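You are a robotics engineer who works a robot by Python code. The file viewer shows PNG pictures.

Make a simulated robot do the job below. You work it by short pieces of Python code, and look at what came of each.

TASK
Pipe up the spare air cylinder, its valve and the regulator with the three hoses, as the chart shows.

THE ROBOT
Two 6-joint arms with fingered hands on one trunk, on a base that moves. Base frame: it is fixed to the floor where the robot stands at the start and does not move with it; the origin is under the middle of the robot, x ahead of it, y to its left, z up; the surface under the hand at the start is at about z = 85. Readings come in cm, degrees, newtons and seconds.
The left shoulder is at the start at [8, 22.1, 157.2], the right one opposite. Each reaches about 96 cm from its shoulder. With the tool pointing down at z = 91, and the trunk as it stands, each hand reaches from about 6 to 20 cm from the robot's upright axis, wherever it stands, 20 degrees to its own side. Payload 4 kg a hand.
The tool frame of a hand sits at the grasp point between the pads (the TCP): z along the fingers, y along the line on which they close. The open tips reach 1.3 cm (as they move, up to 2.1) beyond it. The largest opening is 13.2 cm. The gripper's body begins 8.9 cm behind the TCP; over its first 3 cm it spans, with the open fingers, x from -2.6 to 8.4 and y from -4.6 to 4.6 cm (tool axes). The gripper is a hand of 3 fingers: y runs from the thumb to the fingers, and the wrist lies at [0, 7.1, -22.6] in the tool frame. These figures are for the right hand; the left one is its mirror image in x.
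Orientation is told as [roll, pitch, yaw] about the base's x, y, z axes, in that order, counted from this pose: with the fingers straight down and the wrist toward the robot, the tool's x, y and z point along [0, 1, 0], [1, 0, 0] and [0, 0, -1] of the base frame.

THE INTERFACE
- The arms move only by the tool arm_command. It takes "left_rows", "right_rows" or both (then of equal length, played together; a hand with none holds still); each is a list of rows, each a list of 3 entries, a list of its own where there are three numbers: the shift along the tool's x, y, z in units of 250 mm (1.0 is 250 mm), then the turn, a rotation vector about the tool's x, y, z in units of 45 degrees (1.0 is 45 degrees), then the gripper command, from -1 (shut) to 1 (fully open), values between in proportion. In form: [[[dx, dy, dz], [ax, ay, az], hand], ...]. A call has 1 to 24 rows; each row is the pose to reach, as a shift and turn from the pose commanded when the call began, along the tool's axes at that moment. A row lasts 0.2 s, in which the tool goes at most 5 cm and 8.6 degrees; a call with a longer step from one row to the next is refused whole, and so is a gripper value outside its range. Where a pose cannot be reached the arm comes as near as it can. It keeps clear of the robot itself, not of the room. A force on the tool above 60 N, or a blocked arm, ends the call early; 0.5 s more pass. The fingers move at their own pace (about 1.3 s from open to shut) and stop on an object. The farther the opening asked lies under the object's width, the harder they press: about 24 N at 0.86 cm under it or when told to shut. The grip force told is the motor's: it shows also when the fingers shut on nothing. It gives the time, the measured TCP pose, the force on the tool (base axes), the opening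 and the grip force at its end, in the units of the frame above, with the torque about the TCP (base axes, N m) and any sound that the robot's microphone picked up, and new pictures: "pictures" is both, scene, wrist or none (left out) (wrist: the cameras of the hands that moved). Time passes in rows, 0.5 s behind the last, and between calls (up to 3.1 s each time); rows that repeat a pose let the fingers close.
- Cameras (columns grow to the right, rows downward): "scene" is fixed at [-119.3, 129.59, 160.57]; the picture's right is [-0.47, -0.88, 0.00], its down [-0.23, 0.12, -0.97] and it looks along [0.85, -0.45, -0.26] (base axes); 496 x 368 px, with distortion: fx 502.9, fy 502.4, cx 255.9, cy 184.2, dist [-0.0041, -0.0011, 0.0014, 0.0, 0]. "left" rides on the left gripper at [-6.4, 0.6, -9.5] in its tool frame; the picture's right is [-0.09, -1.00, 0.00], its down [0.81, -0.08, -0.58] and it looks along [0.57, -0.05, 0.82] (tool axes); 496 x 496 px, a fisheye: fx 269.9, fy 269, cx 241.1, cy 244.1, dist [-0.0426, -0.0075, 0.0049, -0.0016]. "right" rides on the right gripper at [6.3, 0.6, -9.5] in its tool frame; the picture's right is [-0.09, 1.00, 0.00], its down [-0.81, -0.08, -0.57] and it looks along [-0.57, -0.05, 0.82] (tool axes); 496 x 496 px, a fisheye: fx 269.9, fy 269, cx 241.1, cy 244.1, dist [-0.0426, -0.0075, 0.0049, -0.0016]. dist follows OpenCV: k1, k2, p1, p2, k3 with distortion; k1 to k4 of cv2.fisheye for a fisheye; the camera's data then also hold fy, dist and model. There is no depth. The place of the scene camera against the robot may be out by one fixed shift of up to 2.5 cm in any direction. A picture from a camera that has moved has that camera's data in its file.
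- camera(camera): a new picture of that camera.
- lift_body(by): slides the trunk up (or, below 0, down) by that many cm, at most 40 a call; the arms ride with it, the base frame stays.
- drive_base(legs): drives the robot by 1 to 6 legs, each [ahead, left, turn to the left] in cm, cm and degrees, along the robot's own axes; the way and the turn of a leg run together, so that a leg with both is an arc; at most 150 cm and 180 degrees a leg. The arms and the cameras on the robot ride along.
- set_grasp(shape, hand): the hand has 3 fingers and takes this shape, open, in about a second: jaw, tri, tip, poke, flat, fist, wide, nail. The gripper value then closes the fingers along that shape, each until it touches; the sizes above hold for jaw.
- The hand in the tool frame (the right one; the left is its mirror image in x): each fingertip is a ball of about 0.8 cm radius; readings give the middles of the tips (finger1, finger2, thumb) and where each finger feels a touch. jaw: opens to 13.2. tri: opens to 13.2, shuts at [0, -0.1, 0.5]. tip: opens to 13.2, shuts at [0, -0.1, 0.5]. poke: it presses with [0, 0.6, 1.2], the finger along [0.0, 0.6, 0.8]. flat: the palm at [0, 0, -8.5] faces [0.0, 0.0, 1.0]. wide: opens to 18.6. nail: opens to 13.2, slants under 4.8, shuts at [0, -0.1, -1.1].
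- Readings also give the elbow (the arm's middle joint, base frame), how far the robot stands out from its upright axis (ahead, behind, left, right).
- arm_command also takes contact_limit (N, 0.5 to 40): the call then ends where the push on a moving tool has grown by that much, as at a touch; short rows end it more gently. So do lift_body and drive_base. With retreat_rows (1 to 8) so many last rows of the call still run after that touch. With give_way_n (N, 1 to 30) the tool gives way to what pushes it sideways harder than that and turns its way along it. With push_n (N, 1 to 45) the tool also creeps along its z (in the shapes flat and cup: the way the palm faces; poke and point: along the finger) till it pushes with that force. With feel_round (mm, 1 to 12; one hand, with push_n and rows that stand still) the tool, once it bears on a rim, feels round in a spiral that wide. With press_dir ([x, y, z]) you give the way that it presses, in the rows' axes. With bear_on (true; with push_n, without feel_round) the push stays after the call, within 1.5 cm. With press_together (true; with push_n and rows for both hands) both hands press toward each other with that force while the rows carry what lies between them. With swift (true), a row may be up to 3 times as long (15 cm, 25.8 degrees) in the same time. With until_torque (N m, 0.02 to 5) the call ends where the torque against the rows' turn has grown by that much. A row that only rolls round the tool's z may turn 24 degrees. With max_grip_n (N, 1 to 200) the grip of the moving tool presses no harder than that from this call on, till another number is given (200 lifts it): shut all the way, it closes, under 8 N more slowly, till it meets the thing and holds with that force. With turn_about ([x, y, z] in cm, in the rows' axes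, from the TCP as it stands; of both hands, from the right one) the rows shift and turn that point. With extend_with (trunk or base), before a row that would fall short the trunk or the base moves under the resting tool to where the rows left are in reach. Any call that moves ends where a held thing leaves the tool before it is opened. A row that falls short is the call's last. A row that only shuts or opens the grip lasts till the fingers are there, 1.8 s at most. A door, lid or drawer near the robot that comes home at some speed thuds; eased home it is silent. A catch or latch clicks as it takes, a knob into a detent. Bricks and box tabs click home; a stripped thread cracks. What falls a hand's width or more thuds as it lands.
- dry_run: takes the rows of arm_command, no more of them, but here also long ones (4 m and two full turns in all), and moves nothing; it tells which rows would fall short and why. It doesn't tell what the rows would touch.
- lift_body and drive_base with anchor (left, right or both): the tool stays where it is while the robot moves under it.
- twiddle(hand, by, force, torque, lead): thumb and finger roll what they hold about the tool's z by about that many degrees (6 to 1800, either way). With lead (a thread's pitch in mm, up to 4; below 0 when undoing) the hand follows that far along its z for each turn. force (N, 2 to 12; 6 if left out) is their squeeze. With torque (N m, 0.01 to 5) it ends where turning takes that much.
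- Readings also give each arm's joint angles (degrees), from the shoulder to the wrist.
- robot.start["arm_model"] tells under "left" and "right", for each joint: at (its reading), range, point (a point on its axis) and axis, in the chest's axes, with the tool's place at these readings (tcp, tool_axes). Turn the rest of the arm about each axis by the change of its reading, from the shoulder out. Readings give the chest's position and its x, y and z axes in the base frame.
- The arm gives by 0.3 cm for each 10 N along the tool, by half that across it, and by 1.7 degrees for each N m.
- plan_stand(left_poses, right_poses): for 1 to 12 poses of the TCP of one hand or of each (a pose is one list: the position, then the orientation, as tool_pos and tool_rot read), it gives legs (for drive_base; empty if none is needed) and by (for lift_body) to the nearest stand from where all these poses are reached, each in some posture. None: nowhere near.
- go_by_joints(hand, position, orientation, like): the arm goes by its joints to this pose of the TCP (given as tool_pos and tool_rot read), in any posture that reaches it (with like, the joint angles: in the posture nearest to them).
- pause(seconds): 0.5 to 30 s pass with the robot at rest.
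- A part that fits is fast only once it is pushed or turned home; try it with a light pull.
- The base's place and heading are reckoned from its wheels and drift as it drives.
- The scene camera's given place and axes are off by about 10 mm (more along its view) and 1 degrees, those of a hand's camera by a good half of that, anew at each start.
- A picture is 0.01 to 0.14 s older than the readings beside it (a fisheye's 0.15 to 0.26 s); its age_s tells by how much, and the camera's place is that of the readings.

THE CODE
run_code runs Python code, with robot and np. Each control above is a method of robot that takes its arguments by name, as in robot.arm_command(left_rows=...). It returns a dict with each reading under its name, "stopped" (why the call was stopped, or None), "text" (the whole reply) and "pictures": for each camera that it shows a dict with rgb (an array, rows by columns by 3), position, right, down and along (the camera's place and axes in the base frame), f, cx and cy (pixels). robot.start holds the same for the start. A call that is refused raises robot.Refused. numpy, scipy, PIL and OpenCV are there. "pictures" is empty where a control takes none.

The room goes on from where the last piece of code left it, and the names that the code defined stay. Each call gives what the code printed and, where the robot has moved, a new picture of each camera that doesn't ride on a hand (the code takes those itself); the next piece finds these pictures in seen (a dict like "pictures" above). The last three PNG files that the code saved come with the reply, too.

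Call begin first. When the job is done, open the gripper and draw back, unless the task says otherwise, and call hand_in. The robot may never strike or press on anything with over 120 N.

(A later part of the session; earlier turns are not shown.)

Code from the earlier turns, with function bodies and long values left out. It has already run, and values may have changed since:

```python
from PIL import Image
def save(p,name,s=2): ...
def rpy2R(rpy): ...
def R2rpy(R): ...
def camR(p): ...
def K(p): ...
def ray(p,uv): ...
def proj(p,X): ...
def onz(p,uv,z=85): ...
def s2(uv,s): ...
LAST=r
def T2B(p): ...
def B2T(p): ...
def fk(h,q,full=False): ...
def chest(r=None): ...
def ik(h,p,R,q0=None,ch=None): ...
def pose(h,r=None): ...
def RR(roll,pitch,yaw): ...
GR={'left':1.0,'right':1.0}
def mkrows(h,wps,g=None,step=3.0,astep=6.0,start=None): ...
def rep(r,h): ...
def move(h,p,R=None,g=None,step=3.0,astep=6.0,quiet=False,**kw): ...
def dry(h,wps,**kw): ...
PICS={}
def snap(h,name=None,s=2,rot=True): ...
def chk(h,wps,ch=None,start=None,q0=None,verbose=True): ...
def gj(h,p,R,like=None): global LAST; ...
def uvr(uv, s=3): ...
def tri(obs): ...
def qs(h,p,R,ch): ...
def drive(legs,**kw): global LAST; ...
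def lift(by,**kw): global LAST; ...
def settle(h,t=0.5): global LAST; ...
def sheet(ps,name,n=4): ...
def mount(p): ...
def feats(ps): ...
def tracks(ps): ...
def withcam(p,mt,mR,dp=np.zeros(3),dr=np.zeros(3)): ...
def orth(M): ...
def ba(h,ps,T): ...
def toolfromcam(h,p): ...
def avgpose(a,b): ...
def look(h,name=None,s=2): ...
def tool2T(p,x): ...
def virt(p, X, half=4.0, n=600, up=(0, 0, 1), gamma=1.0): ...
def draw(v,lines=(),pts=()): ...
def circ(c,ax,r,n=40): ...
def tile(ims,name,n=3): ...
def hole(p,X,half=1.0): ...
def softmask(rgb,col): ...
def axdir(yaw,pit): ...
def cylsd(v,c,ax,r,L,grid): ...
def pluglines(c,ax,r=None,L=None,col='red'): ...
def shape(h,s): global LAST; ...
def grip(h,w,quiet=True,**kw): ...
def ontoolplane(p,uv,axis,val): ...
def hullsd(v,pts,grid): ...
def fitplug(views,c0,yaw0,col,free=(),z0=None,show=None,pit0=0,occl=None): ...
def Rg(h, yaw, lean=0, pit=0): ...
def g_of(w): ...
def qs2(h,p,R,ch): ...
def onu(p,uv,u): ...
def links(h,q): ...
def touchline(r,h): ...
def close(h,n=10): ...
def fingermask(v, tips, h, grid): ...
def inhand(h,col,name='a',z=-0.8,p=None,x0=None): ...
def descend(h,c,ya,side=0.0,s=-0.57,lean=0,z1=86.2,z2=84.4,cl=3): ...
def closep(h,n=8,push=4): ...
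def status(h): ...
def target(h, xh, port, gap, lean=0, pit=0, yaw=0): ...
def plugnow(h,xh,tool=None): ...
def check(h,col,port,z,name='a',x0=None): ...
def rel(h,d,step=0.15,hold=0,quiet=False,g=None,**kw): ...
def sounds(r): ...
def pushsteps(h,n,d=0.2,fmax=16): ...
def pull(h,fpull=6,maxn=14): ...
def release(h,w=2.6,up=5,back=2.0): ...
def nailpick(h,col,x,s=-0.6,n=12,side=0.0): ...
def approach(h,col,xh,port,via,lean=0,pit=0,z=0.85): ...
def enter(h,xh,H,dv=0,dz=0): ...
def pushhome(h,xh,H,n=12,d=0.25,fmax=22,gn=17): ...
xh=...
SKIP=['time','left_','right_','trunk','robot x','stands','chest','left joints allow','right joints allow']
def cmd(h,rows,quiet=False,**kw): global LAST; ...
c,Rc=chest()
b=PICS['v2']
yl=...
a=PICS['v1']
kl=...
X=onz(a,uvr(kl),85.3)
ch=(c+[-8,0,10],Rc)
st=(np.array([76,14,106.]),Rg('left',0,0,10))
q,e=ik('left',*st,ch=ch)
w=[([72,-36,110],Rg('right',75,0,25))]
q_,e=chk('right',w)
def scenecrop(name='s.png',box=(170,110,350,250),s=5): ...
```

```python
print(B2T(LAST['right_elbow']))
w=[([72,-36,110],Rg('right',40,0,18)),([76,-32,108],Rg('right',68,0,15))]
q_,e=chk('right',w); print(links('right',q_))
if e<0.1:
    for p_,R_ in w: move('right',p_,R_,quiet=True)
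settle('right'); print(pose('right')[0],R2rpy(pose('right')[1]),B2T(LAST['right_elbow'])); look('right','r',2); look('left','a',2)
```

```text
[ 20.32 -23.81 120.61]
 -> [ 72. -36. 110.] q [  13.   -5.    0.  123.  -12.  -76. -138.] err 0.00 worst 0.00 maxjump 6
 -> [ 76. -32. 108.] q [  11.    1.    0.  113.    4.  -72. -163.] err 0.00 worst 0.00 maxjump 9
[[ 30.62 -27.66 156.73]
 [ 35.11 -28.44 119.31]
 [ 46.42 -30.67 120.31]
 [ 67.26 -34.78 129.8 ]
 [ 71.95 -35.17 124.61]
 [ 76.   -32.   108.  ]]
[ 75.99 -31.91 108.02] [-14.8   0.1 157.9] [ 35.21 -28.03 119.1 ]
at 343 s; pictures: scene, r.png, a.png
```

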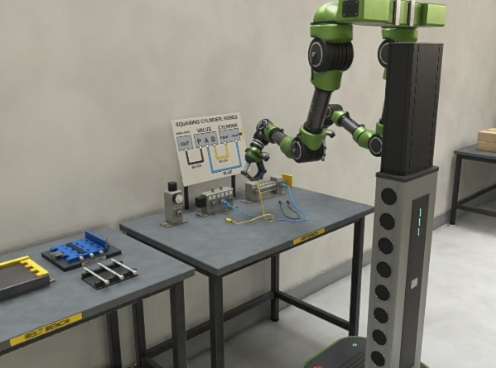

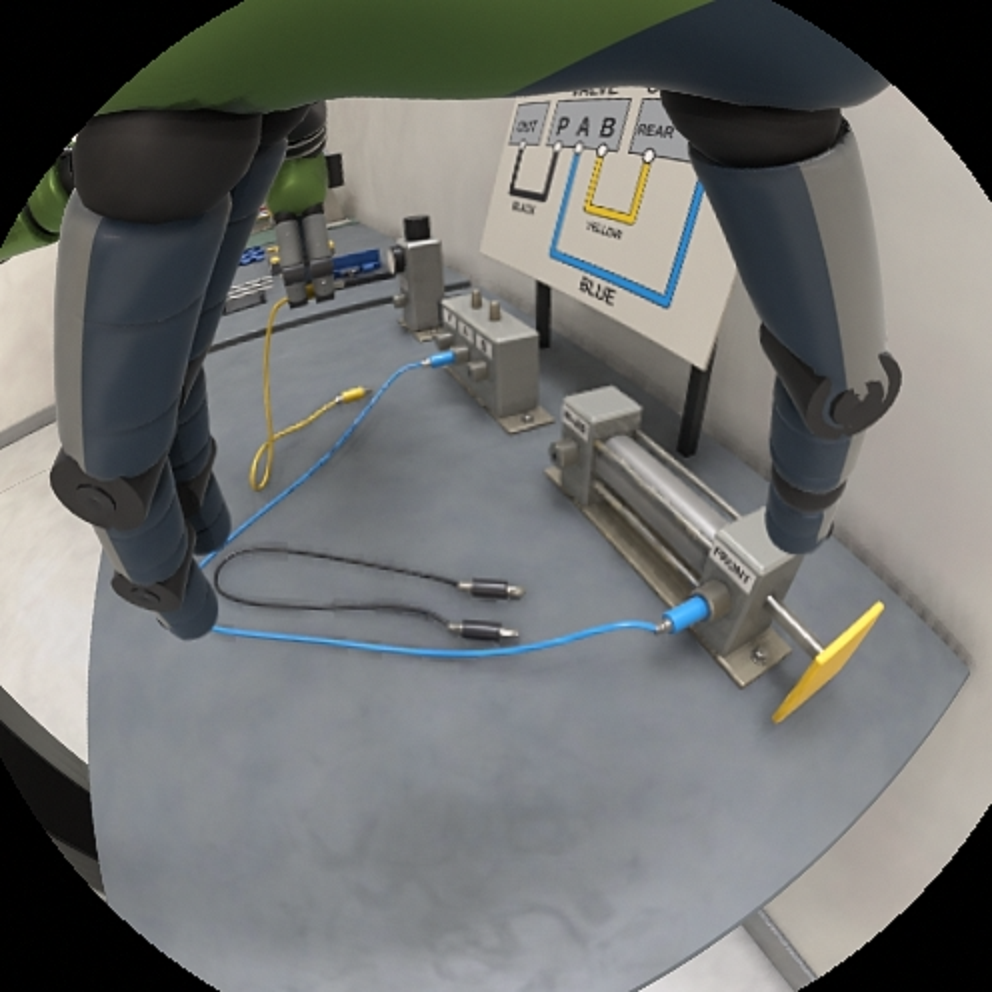

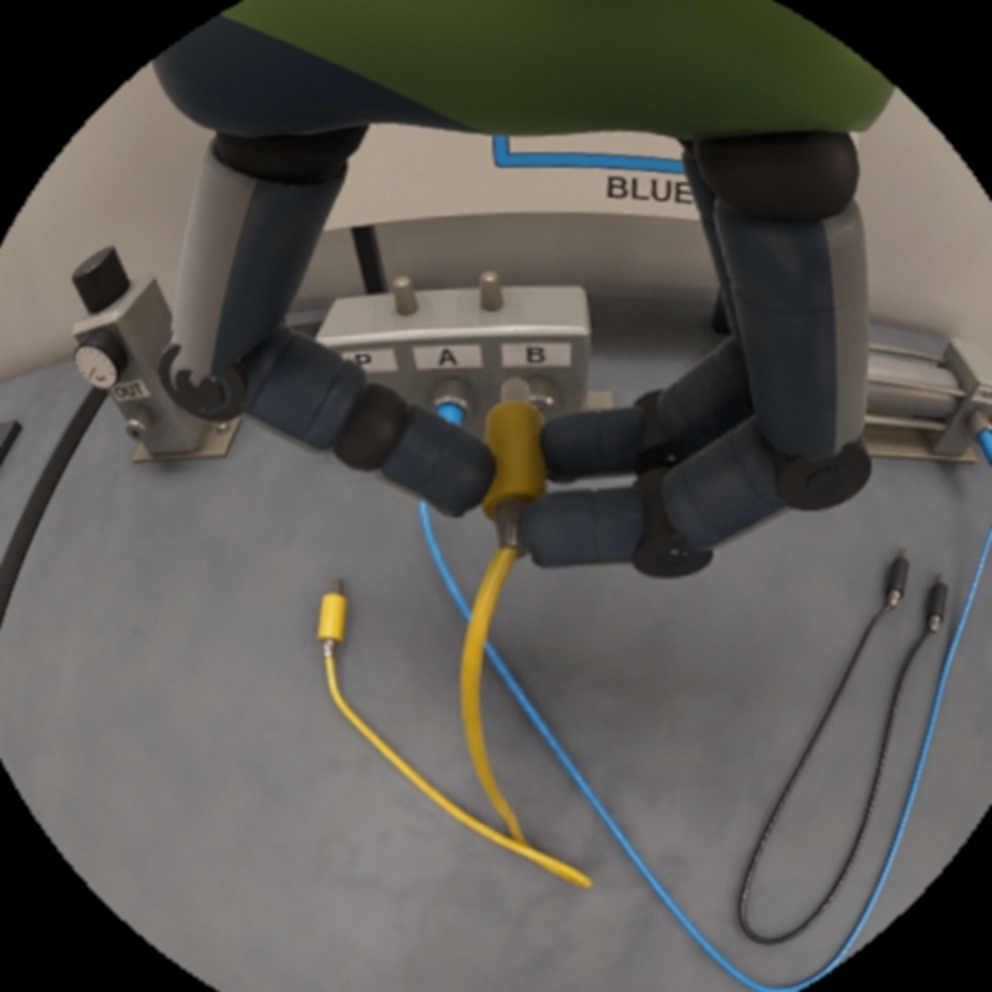

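```python
w=[([75,22,110],Rg('left',10,0,30)),([75,28,118],Rg('left',15,0,50))]
q_,e=chk('left',w)
if e<0.1:
    for p_,R_ in w: move('left',p_,R_,step=1.0,astep=2.5,quiet=True)
settle('left',1); status('left'); p=look('right','r',2); scenecrop()
```

```text
-> [ 75.  22. 110.] q [ -6.  -3.   0. 117. -46. -95. -75.] err 0.00 worst 0.00 maxjump 10
 -> [ 75.  28. 118.] q [  0.  -9.   0. 128. -51. -83. -67.] err 0.00 worst 0.00 maxjump 10
pos [ 74.98  27.84 117.88] F [-0.15  0.16 -0.19] w 0.85 gf 12.4 ['left_touch: [[-1.06, 0.5, -1.06], [1.04, 0.71, -1.01], [-0.01, -0.66, -1.1]]'] [[-1.19, 1.11, -1.06], [1.27, 1.3, -1.05], [0.0, -1.22, -1.29]]
at 351 s; pictures: scene, r.png, s.png
```

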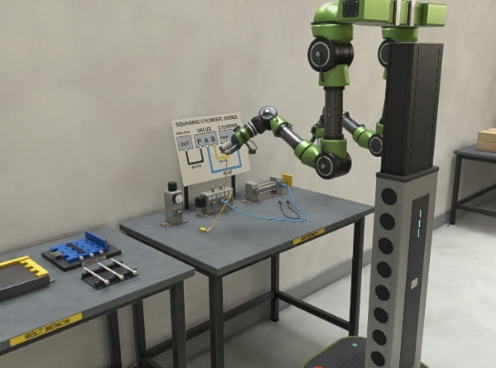

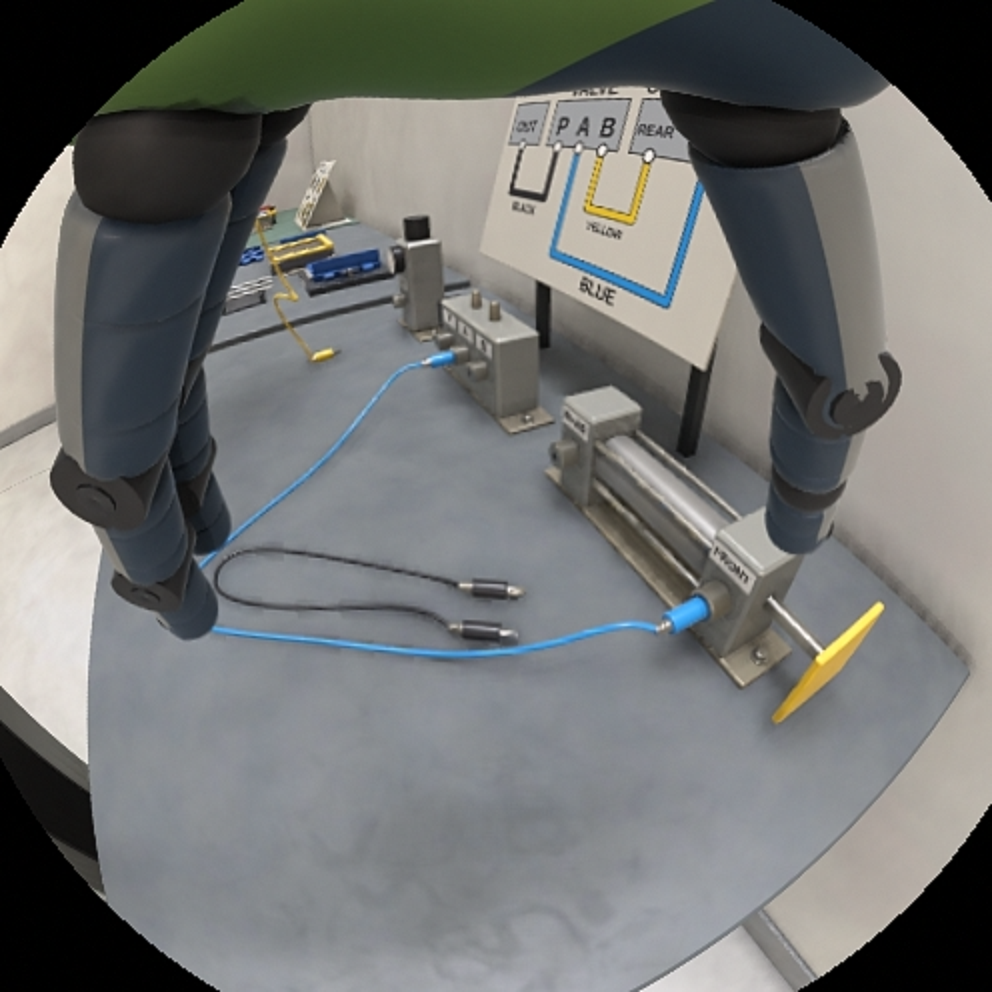

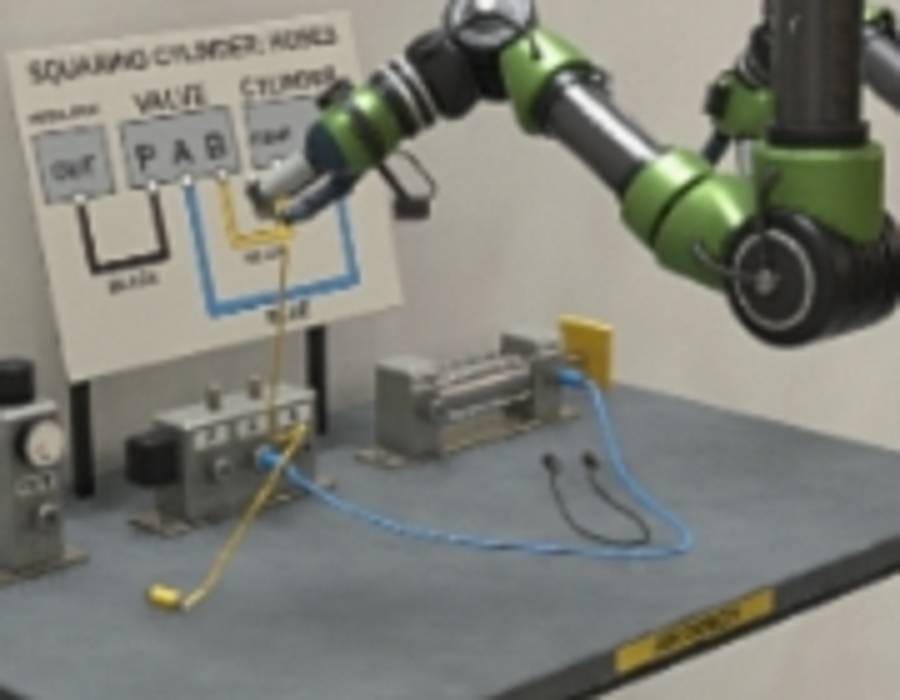

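```python
w=[([76,29,128],Rg('left',12,0,68)),([78,28,137],Rg('left',5,0,80))]
q_,e=chk('left',w)
if e<0.1:
    for p_,R_ in w: move('left',p_,R_,step=0.8,astep=2,quiet=True)
settle('left',3); status('left'); p=look('right','r',2); scenecrop(box=(170,80,350,250))
```

```text
-> [ 76.  29. 128.] q [  2. -11.   0. 137. -52. -72. -63.] err 0.00 worst 0.00 maxjump 4
 -> [ 78.  28. 137.] q [  5.  -7.   0. 142. -45. -64. -66.] err 0.00 worst 0.00 maxjump 4
pos [ 78.01  27.91 136.95] F [-0.06  0.09 -0.34] w 0.85 gf 12.2 ['left_touch: [[-1.04, 0.47, -1.01], [1.03, 0.61, -0.99], [-0.02, -0.61, -1.03]]'] [[-1.19, 1.11, -1.06], [1.27, 1.3, -1.05], [0.0, -1.22, -1.29]]
at 360 s; pictures: scene, r.png, s.png
```

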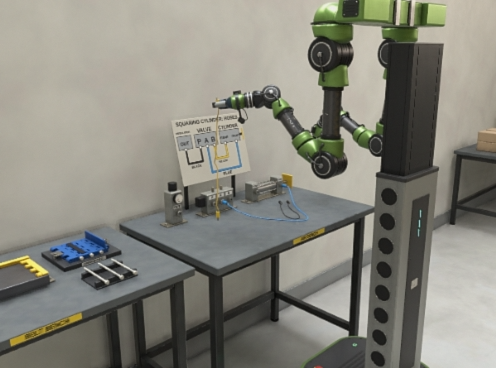

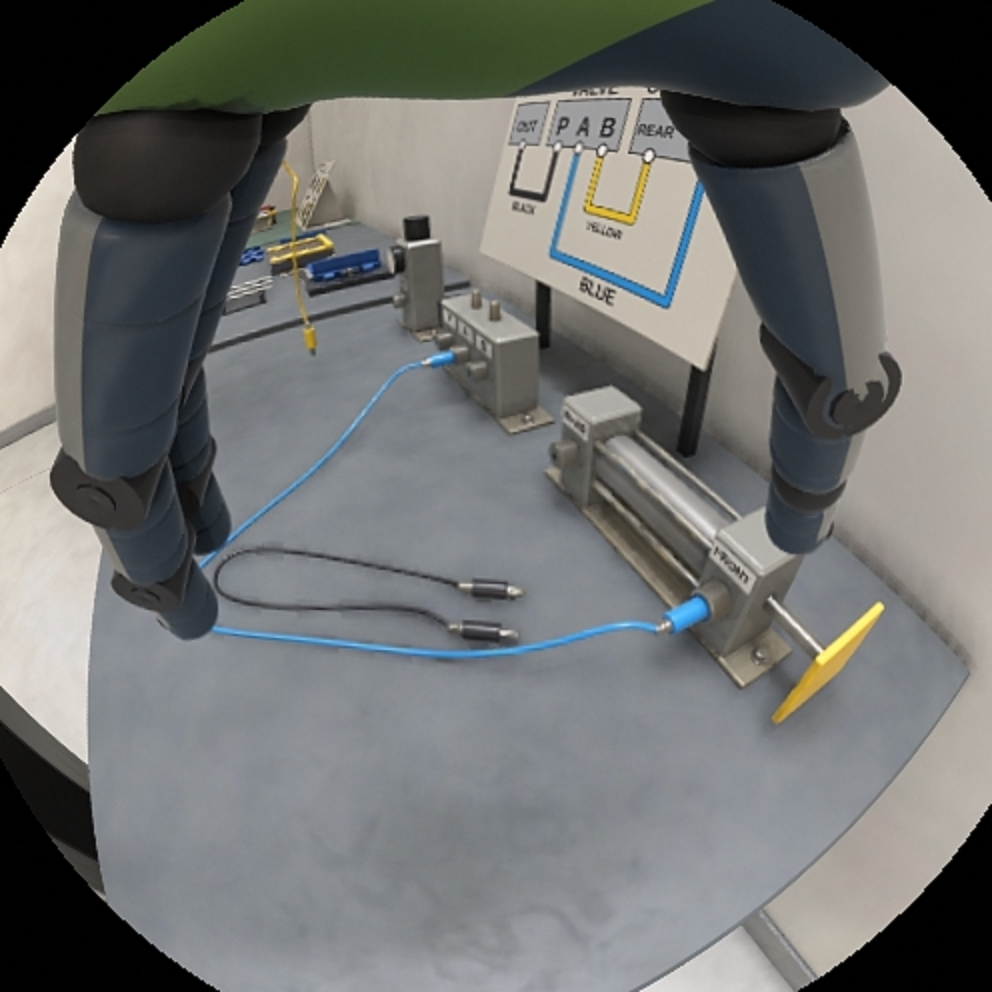

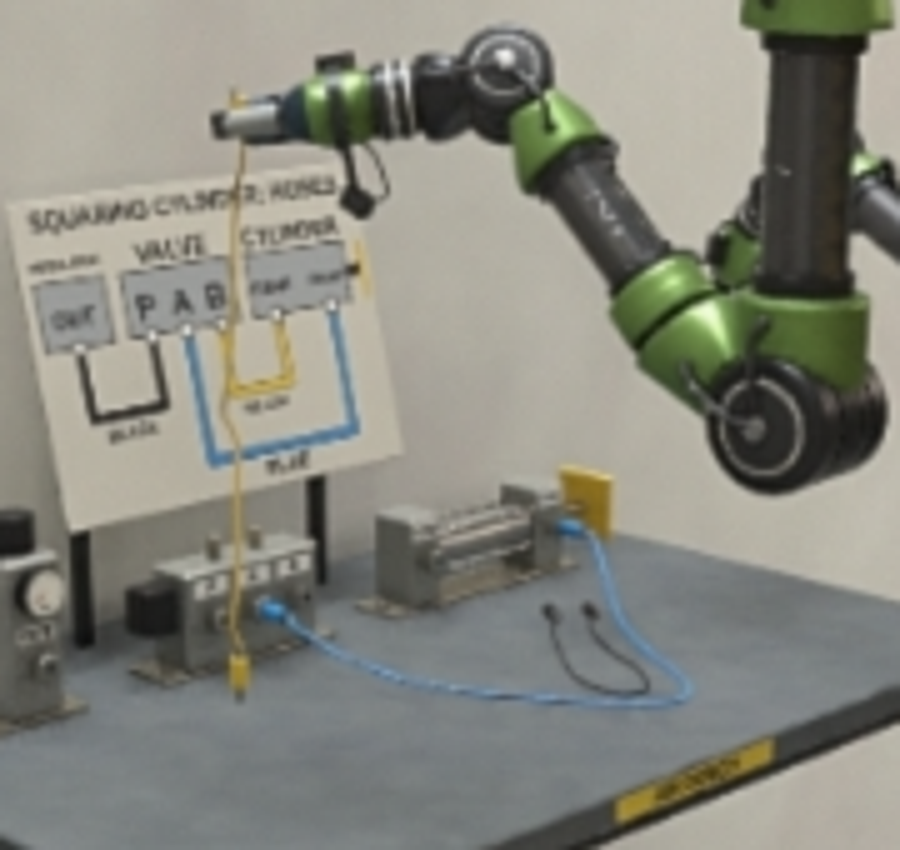

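```python
def onv(p,uv,v):
    d=ray(p,uv); return p['position']+d*(v-p['position'][1])/d[1]
print('tip',onv(p,uvr((313,356),2),28))
w=[([79,14,138.5],Rg('left',-5,0,80)),([81,-1,138],Rg('left',-10,0,80))]
q_,e=chk('left',w); print(links('left',q_))
if e<0.1:
    for p_,R_ in w: move('left',p_,R_,step=0.6,astep=2,quiet=True)
settle('left',4); status('left'); p=look('right','r',2); scenecrop(box=(170,80,350,250))
```

```text
tip [77.37 28.   88.96]
 -> [ 79.   14.  138.5] q [-17.  -3.   0. 142. -55. -73. -63.] err 0.00 worst 0.00 maxjump 7
 -> [ 81.  -1. 138.] q [-37.   6.   0. 130. -68. -80. -56.] err 0.00 worst 0.00 maxjump 7
[[ 30.49  16.57 156.81]
 [ 36.8   11.9  119.94]
 [ 45.04   5.66 125.19]
 [ 57.9   -4.11 141.92]
 [ 63.88  -0.59 140.99]
 [ 81.    -1.   138.  ]]
pos [ 80.92  -0.9  137.92] F [ 0.   -0.06 -0.28] w 0.83 gf 11.4 ['left_touch: [[-1.11, 0.45, -0.91], [1.05, 0.66, -1.0], [0.13, -0.59, -0.98]]'] [[-1.2, 1.04, -1.12], [1.27, 1.3, -1.05], [0.0, -1.22, -1.29]]
at 377 s; pictures: scene, r.png, s.png
```

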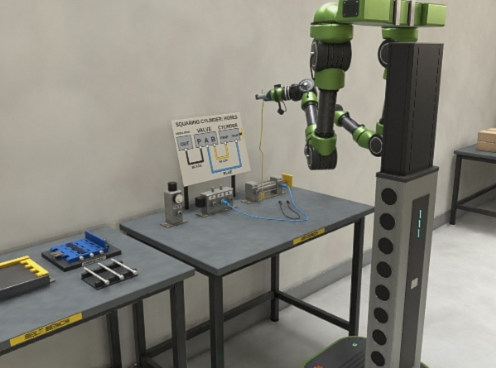

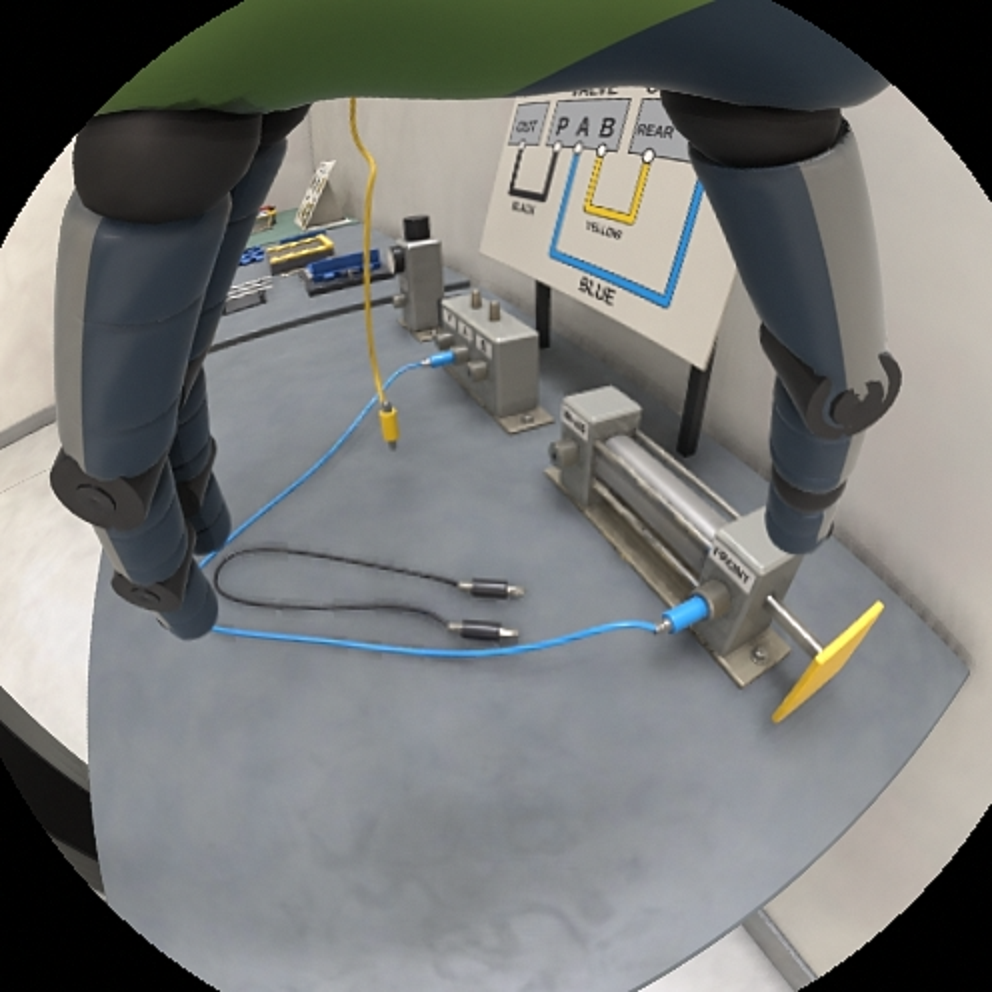

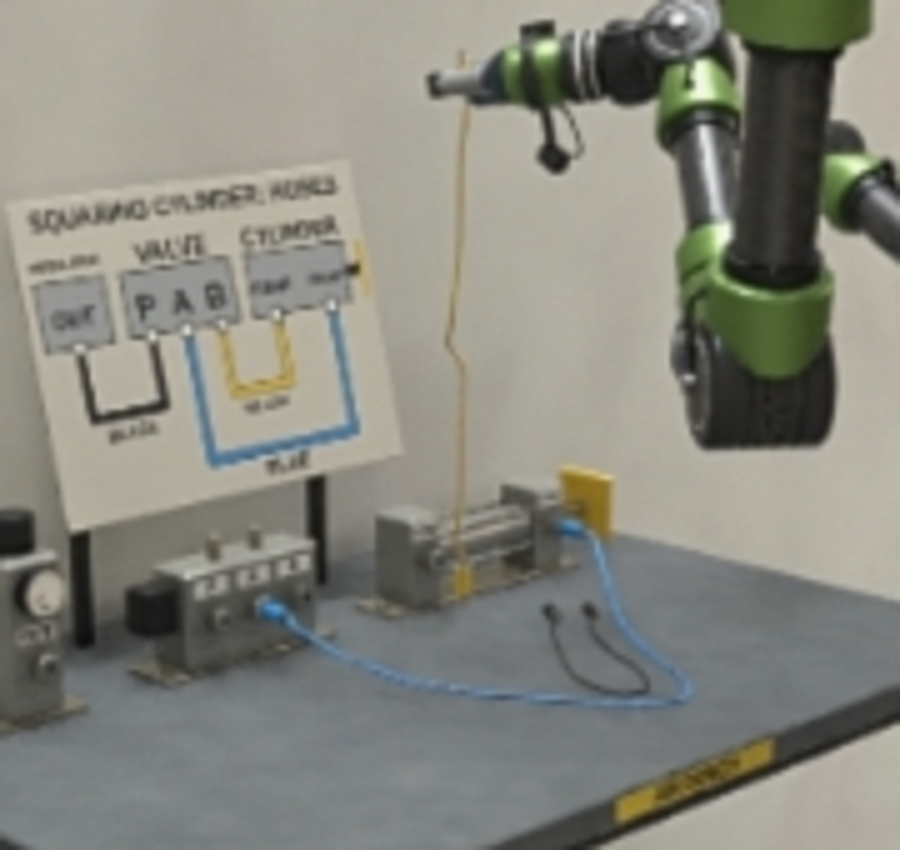

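```python
w=[([81,-2,133.5],Rg('left',-10,0,76)),([75,-1,129],Rg('left',-12,0,68)),([70,1,121],Rg('left',-15,0,52))]
q_,e=chk('left',w); print(links('left',q_))
if e<0.1:
    for p_,R_ in w: move('left',p_,R_,step=0.6,astep=2,quiet=True)
settle('left',1); status('left'); p=look('right','r',2); scenecrop(box=(170,80,350,250))
```

```text
-> [ 81.   -2.  133.5] q [-38.   4.   0. 126. -68. -82. -53.] err 0.00 worst 0.00 maxjump 4
 -> [ 75.  -1. 129.] q [-42.  -4.   0. 133. -66. -87. -56.] err 0.00 worst 0.00 maxjump 4
 -> [ 70.   1. 121.] q [-41. -11.   0. 135. -57. -92. -64.] err 0.00 worst 0.00 maxjump 4
[[ 30.58  16.5  156.8 ]
 [ 27.92  18.95 119.28]
 [ 36.38  11.57 122.12]
 [ 51.    -1.24 134.89]
 [ 56.25   2.02 131.59]
 [ 70.     1.   121.  ]]
pos [ 69.89   0.92 121.02] F [-0.06  0.15  0.09] w 0.8 gf 12.1 ['left_touch: [[-1.17, 0.38, -0.9], [1.11, 0.54, -1.02], [0.12, -0.62, -0.98]]'] [[-1.22, 1.1, -1.28], [1.27, 1.3, -1.05], [0.0, -1.22, -1.29]]
at 388 s; pictures: scene, r.png, s.png
```

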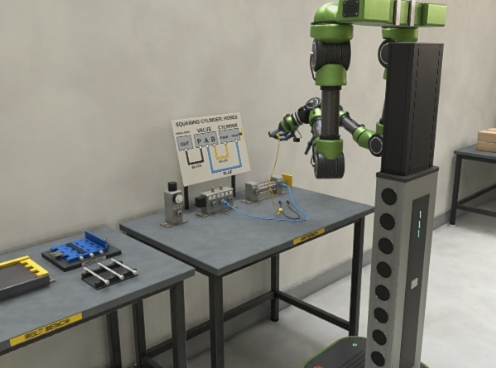

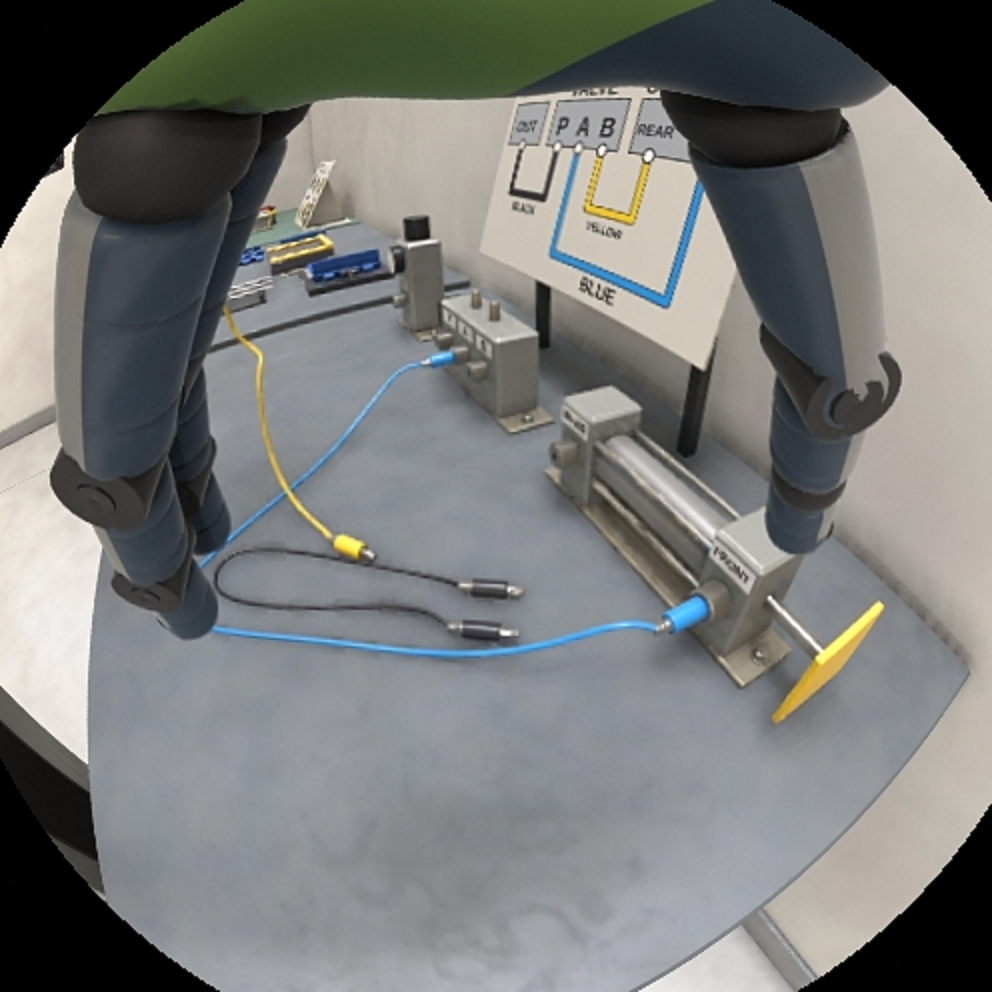

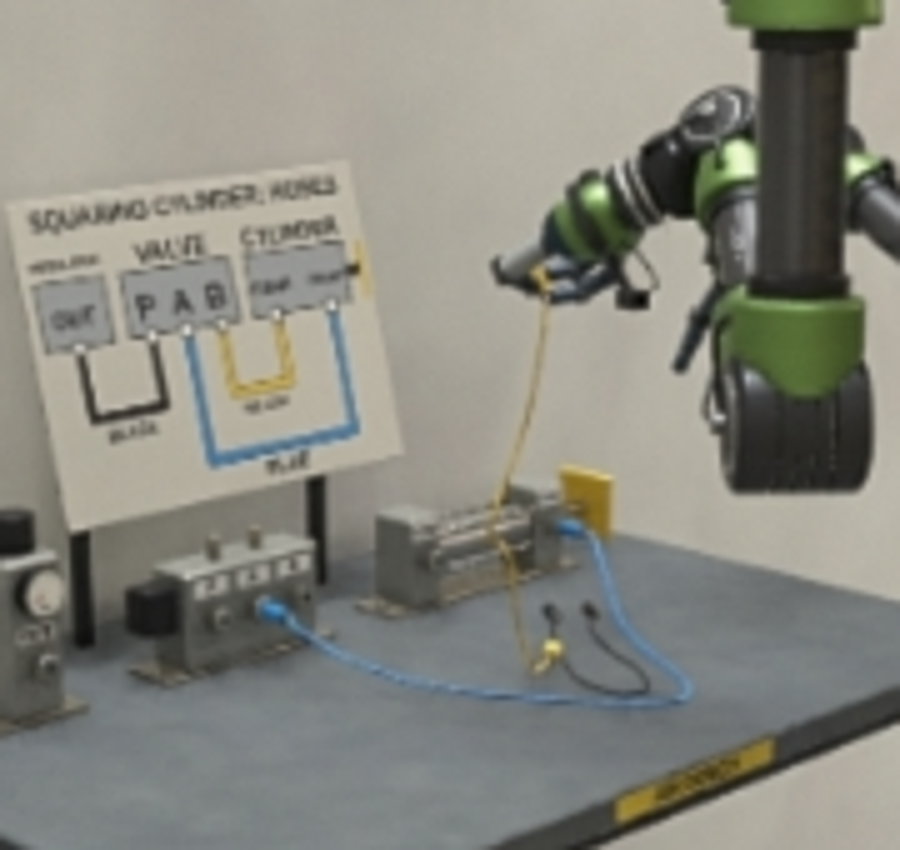

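```python
w=[([70,8,110],Rg('left',-15,0,32)),([72,10,99],Rg('left',-10,0,12)),([75,9,92],Rg('left',-5,0,0))]
q_,e=chk('left',w)
if e<0.1:
    for p_,R_ in w: move('left',p_,R_,step=1.0,astep=2.5,quiet=True)
settle('left',1); status('left'); p=look('right','r',2)
p,q,xh2,sh=inhand('left','Y',z=0.85,x0=xh); print(xh,xh2); tile(sh,'b.png')
```

```text
-> [ 70.   8. 110.] q [-25. -12.   0. 125. -45. -89. -77.] err 0.00 worst 0.00 maxjump 7
 -> [72. 10. 99.] q [-20.  -0.   0.  99. -41. -94. -81.] err 0.00 worst 0.00 maxjump 10
 -> [75.  9. 92.] q [-19.  14.   0.  71. -39. -95. -76.] err 0.00 worst 0.00 maxjump 16
pos [74.96  8.89 91.86] F [-0.09 -0.07 -0.3 ] w 0.79 gf 12.2 ['left_touch: [[-1.01, 0.35, -0.78], [1.08, 0.57, -1.01], [0.09, -0.57, -1.02]]'] [[-1.22, 1.1, -1.28], [1.27, 1.3, -1.05], [0.0, -1.22, -1.29]]
[ 0.72 -0.09  0.85  5.09  0.  ] [ 0.68 -0.09  0.85  5.39  0.  ]
at 397 s; pictures: scene, r.png, a.png, b.png
```

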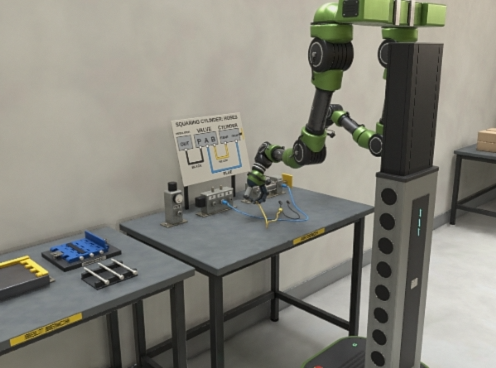

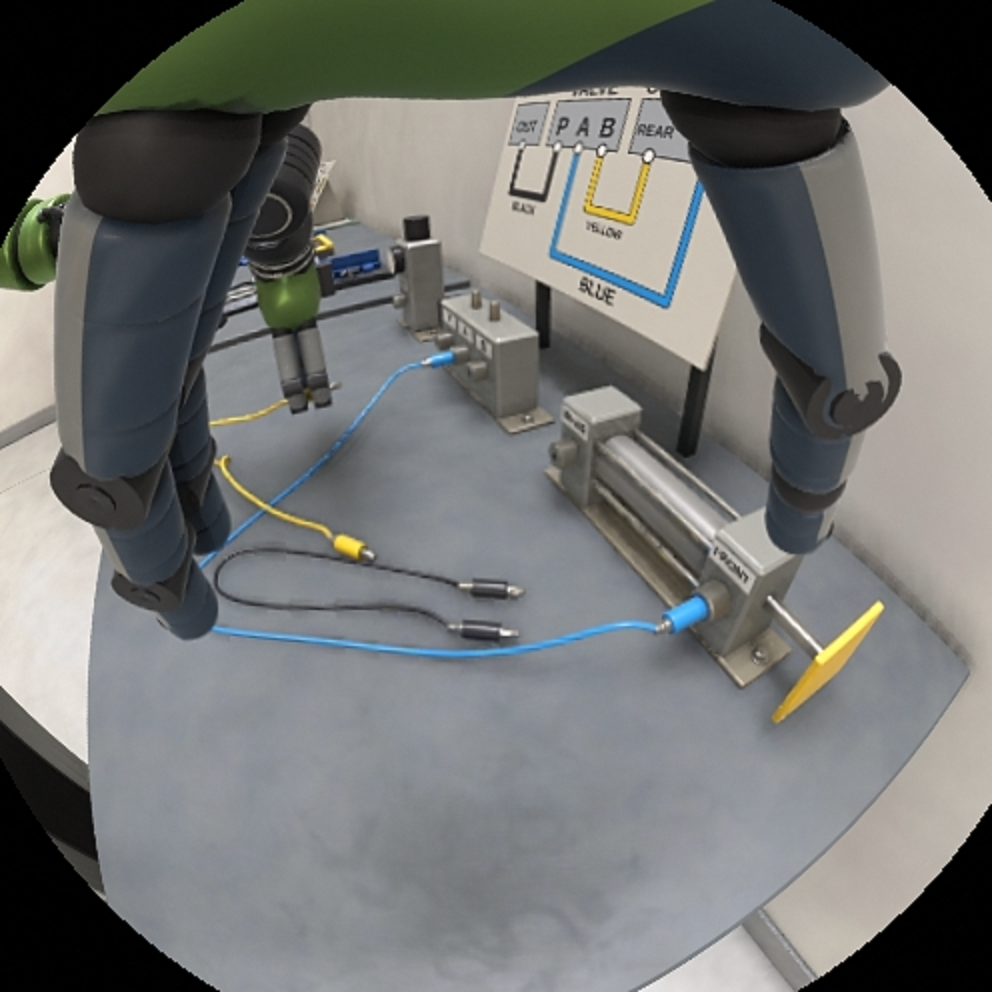

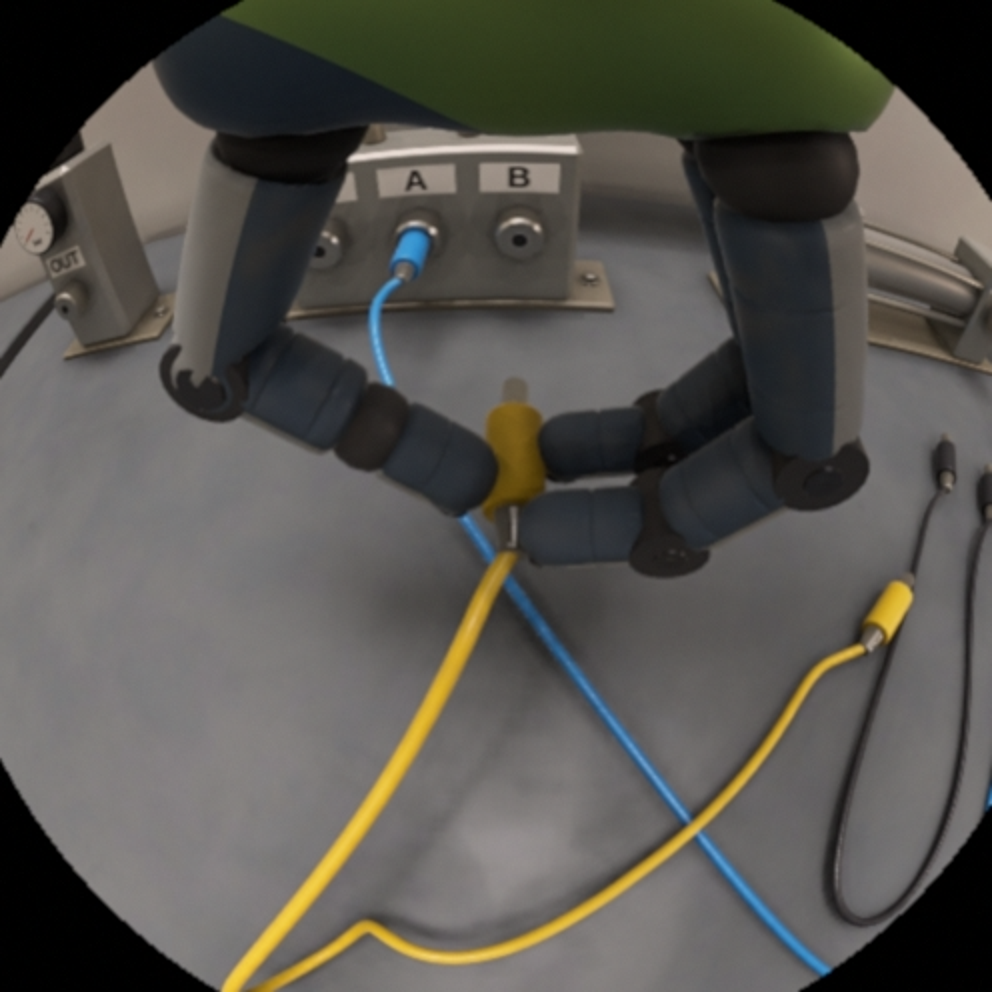

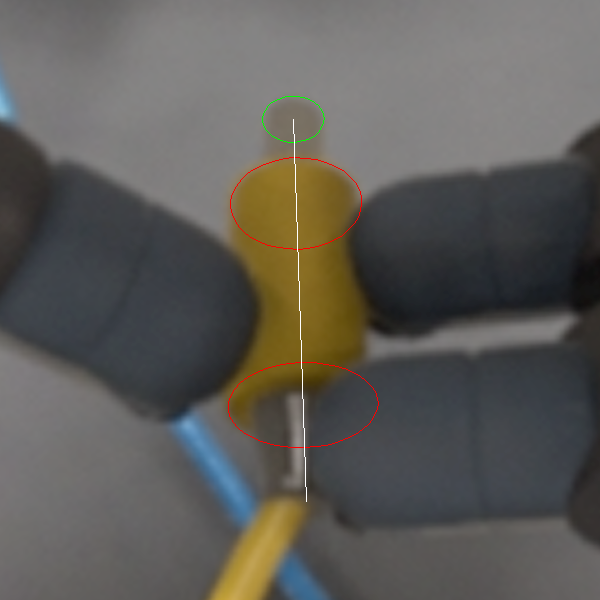

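```python
w=[([72,-36,112],Rg('right',60,0,18))]
q_,e=chk('right',w); print(links('right',q_))
if e<0.1:
    move('right',*w[0],quiet=True)
    move('left',[72,6,99],Rg('left',-10,0,5),step=1.5,quiet=True)
    drive([[8,0,0]]); lift(-10)
    w=[([81,6,86.2],Rg('left',-12))]
    q_,e=chk('left',w)
    if e<0.1:
        move('left',*w[0],step=1,astep=2,quiet=True)
        move('left',[81,6,84.4],step=0.15,contact_limit=3,quiet=True); settle('left'); status('left')
        look('left','a',2); look('right','r',2)
```

```text
-> [ 72. -36. 112.] q [  19.   -3.    0.  124.    6.  -78. -161.] err 0.00 worst 0.00 maxjump 5
[[ 30.8  -27.65 156.75]
 [ 32.85 -28.26 119.11]
 [ 43.55 -31.97 121.49]
 [ 62.39 -38.51 133.46]
 [ 67.12 -39.32 128.36]
 [ 72.   -36.   112.  ]]
base [30.83 -5.09] 0.3000000000000007 chest [ 30.68  -5.34 156.71]
left t 402.0 pos [79.72  6.07 99.03] rpy [   4.8    0.1 -100.1] F [-0.24 -0.45 -0.1 ] w 0.79 gf 12.0 q [-24.7, 5.5, 0.0, 94.0, -40.8, -102.7, -81.9] stopped None
  >> left_touch: [[-1.0, 0.4, -0.79], [1.04, 0.6, -0.98], [0.11, -0.57, -1.0]]
right t 402.0 pos [ 79.67 -35.96 112.11] rpy [-17.9  -0.2 150.1] F [ 0.11 -0.66 -0.1 ] w 13.19 gf 0.0 q [19.6, -2.6, 0.0, 123.7, 6.8, -78.7, -161.8] stopped None
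  >> left_touch: [[-1.0, 0.4, -0.79], [1.04, 0.6, -0.98], [0.11, -0.57, -1.0]]
chest [ 31.08  -5.33 146.86]
left t 403.7 pos [79.93  6.06 89.12] rpy [   4.9   -0.1 -100.1] F [ 0.54 -0.27  0.5 ] w 0.79 gf 11.6 q [-24.7, 5.5, 0.0, 94.1, -40.9, -102.8, -82.0] stopped None
  >> left_touch: [[-0.92, 0.42, -0.85], [1.05, 0.68, -1.05], [0.05, -0.59, -0.97]]
right t 403.7 pos [ 80.03 -35.96 102.08] rpy [-17.8  -0.2 150.1] F [-0.04  0.22  0.7 ] w 13.19 gf 0.2 q [19.5, -2.5, 0.0, 123.9, 6.7, -78.8, -161.7] stopped None
  >> left_touch: [[-0.92, 0.42, -0.85], [1.05, 0.68, -1.05], [0.05, -0.59, -0.97]]
 -> [81.   6.  86.2] q [ -23.   10.    0.   83.  -40. -100.  -83.] err 0.00 worst 0.00 maxjump 11
  >> stopped in row 11 (left hand): the force on the tool changed by as much as was asked; the commanded pose now lies on the row's line, as far along as the tool got
pos [80.87  5.89 85.  ] F [-0.13 -0.04 -0.23] w 0.81 gf 11.3 ['left_touch: [[-1.0, 0.34, -0.81], [1.11, 0.59, -1.03], [0.12, -0.53, -1.1]]'] [[-1.22, 1.1, -1.28], [1.27, 1.3, -1.05], [0.01, -1.22, -1.38]]
at 408 s; pictures: scene, a.png, r.png
```

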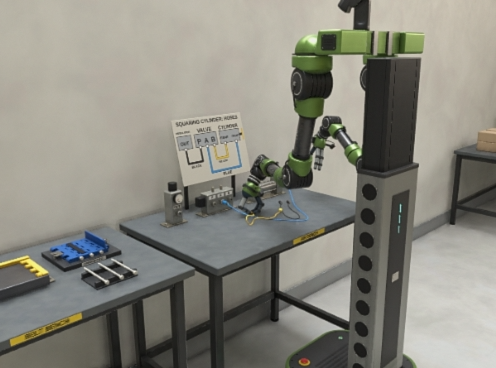

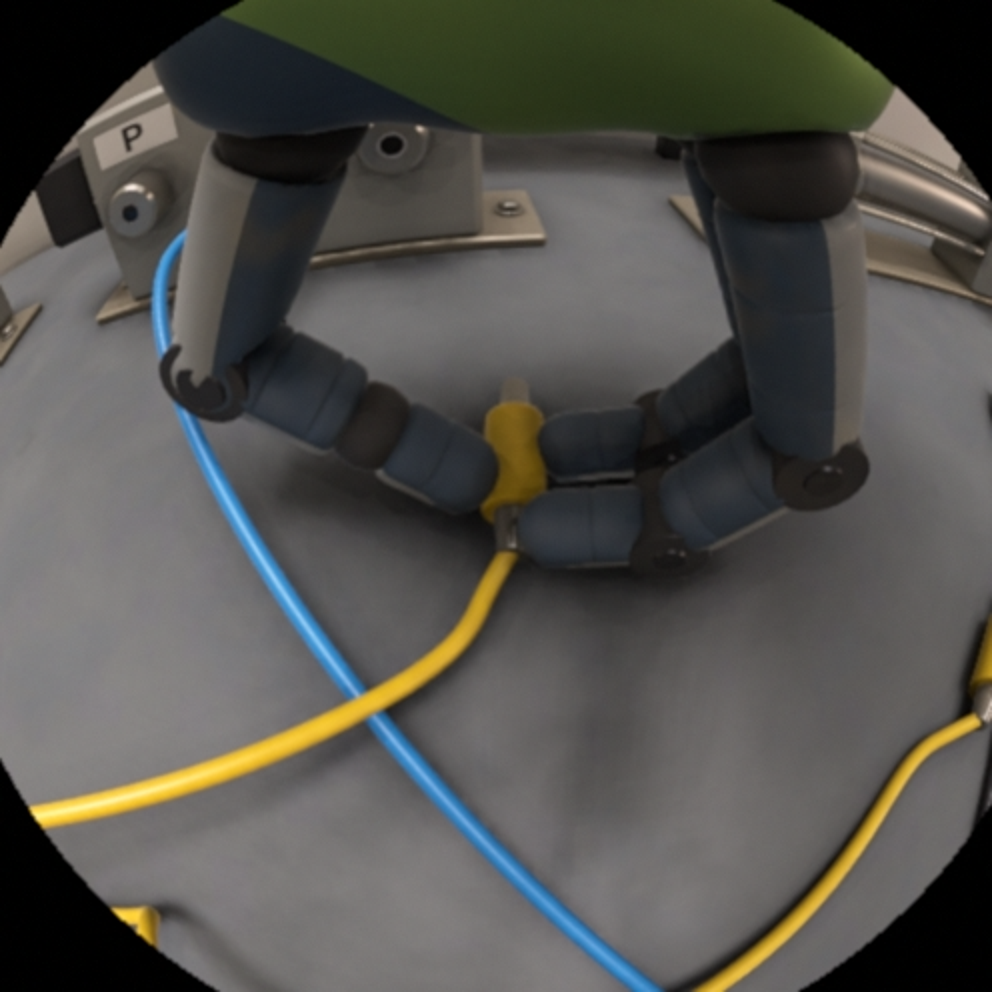

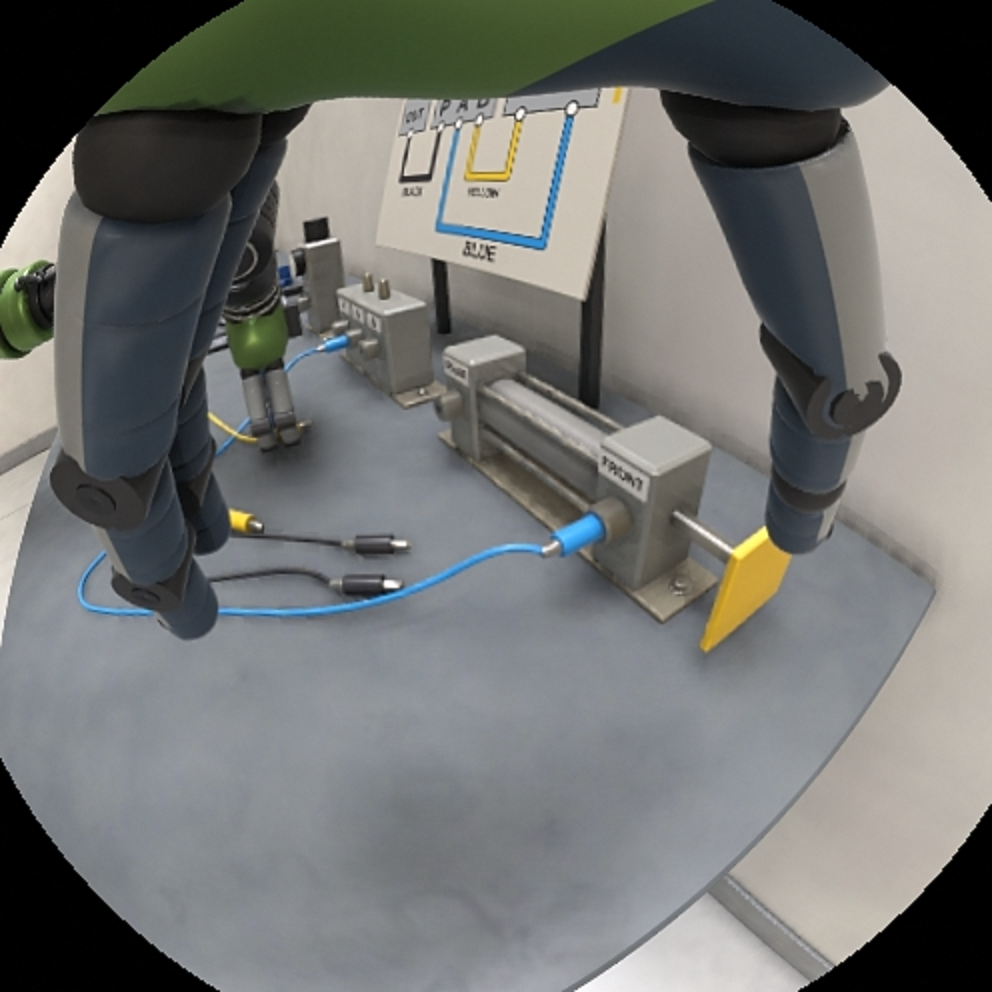

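```python
grip('left',2.6); settle('left'); rel('left',[0,0,1.2],step=0.5,quiet=True); settle('left')
p=look('left','a',2); x=fitplug([p],[81.6,5.7,85.7],-8,'Y',z0=85.7); print(x)
xh=nailpick('left','Y',x,s=-0.6,n=11)
```

```text
[ 81.78   5.62  85.7  -13.33   0.     0.7    2.6 ]
  >> stopped in row 12 (left hand): the force on the tool changed by as much as was asked; the commanded pose now lies on the row's line, as far along as the tool got
down at [81.3   5.78 84.85] aim [81.19  5.76 85.7 ] ['left_touch: [-, -, [-0.34, -2.05, -0.07]]'] [0.38, 0.42, 0.45] [[-1.31, 2.12, -1.06], [1.23, 2.05, -1.15], [-0.03, -2.23, -1.18]]
plug [ 81.68   5.57  85.7  -13.52] in hand [ 0.5  -0.15  0.86]
pos [81.26  5.76 84.72] w 0.87 gf 8.1 ['left_touch: [[-0.93, 0.58, -1.04], [1.09, 0.75, -1.05], [-0.05, -0.63, -0.96]]'] [[-1.16, 1.17, -1.11], [1.2, 1.3, -1.07], [0.01, -1.17, -1.32]]
pos [81.3   5.86 85.52] F [-0.17 -0.04 -0.08] w 0.82 gf 10.9 ['left_touch: [[-1.0, 0.57, -1.01], [1.16, 0.73, -0.94], [0.14, -0.6, -1.11]]'] [[-1.18, 1.12, -1.02], [1.14, 1.19, -1.07], [0.01, -1.17, -1.32]]
z 0.9800000000000182 0.8577664362198765 xh [ 0.58 -0.07  0.85  4.35  0.  ]
at 422 s; pictures: scene, a0.png, a.png, b.png
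```

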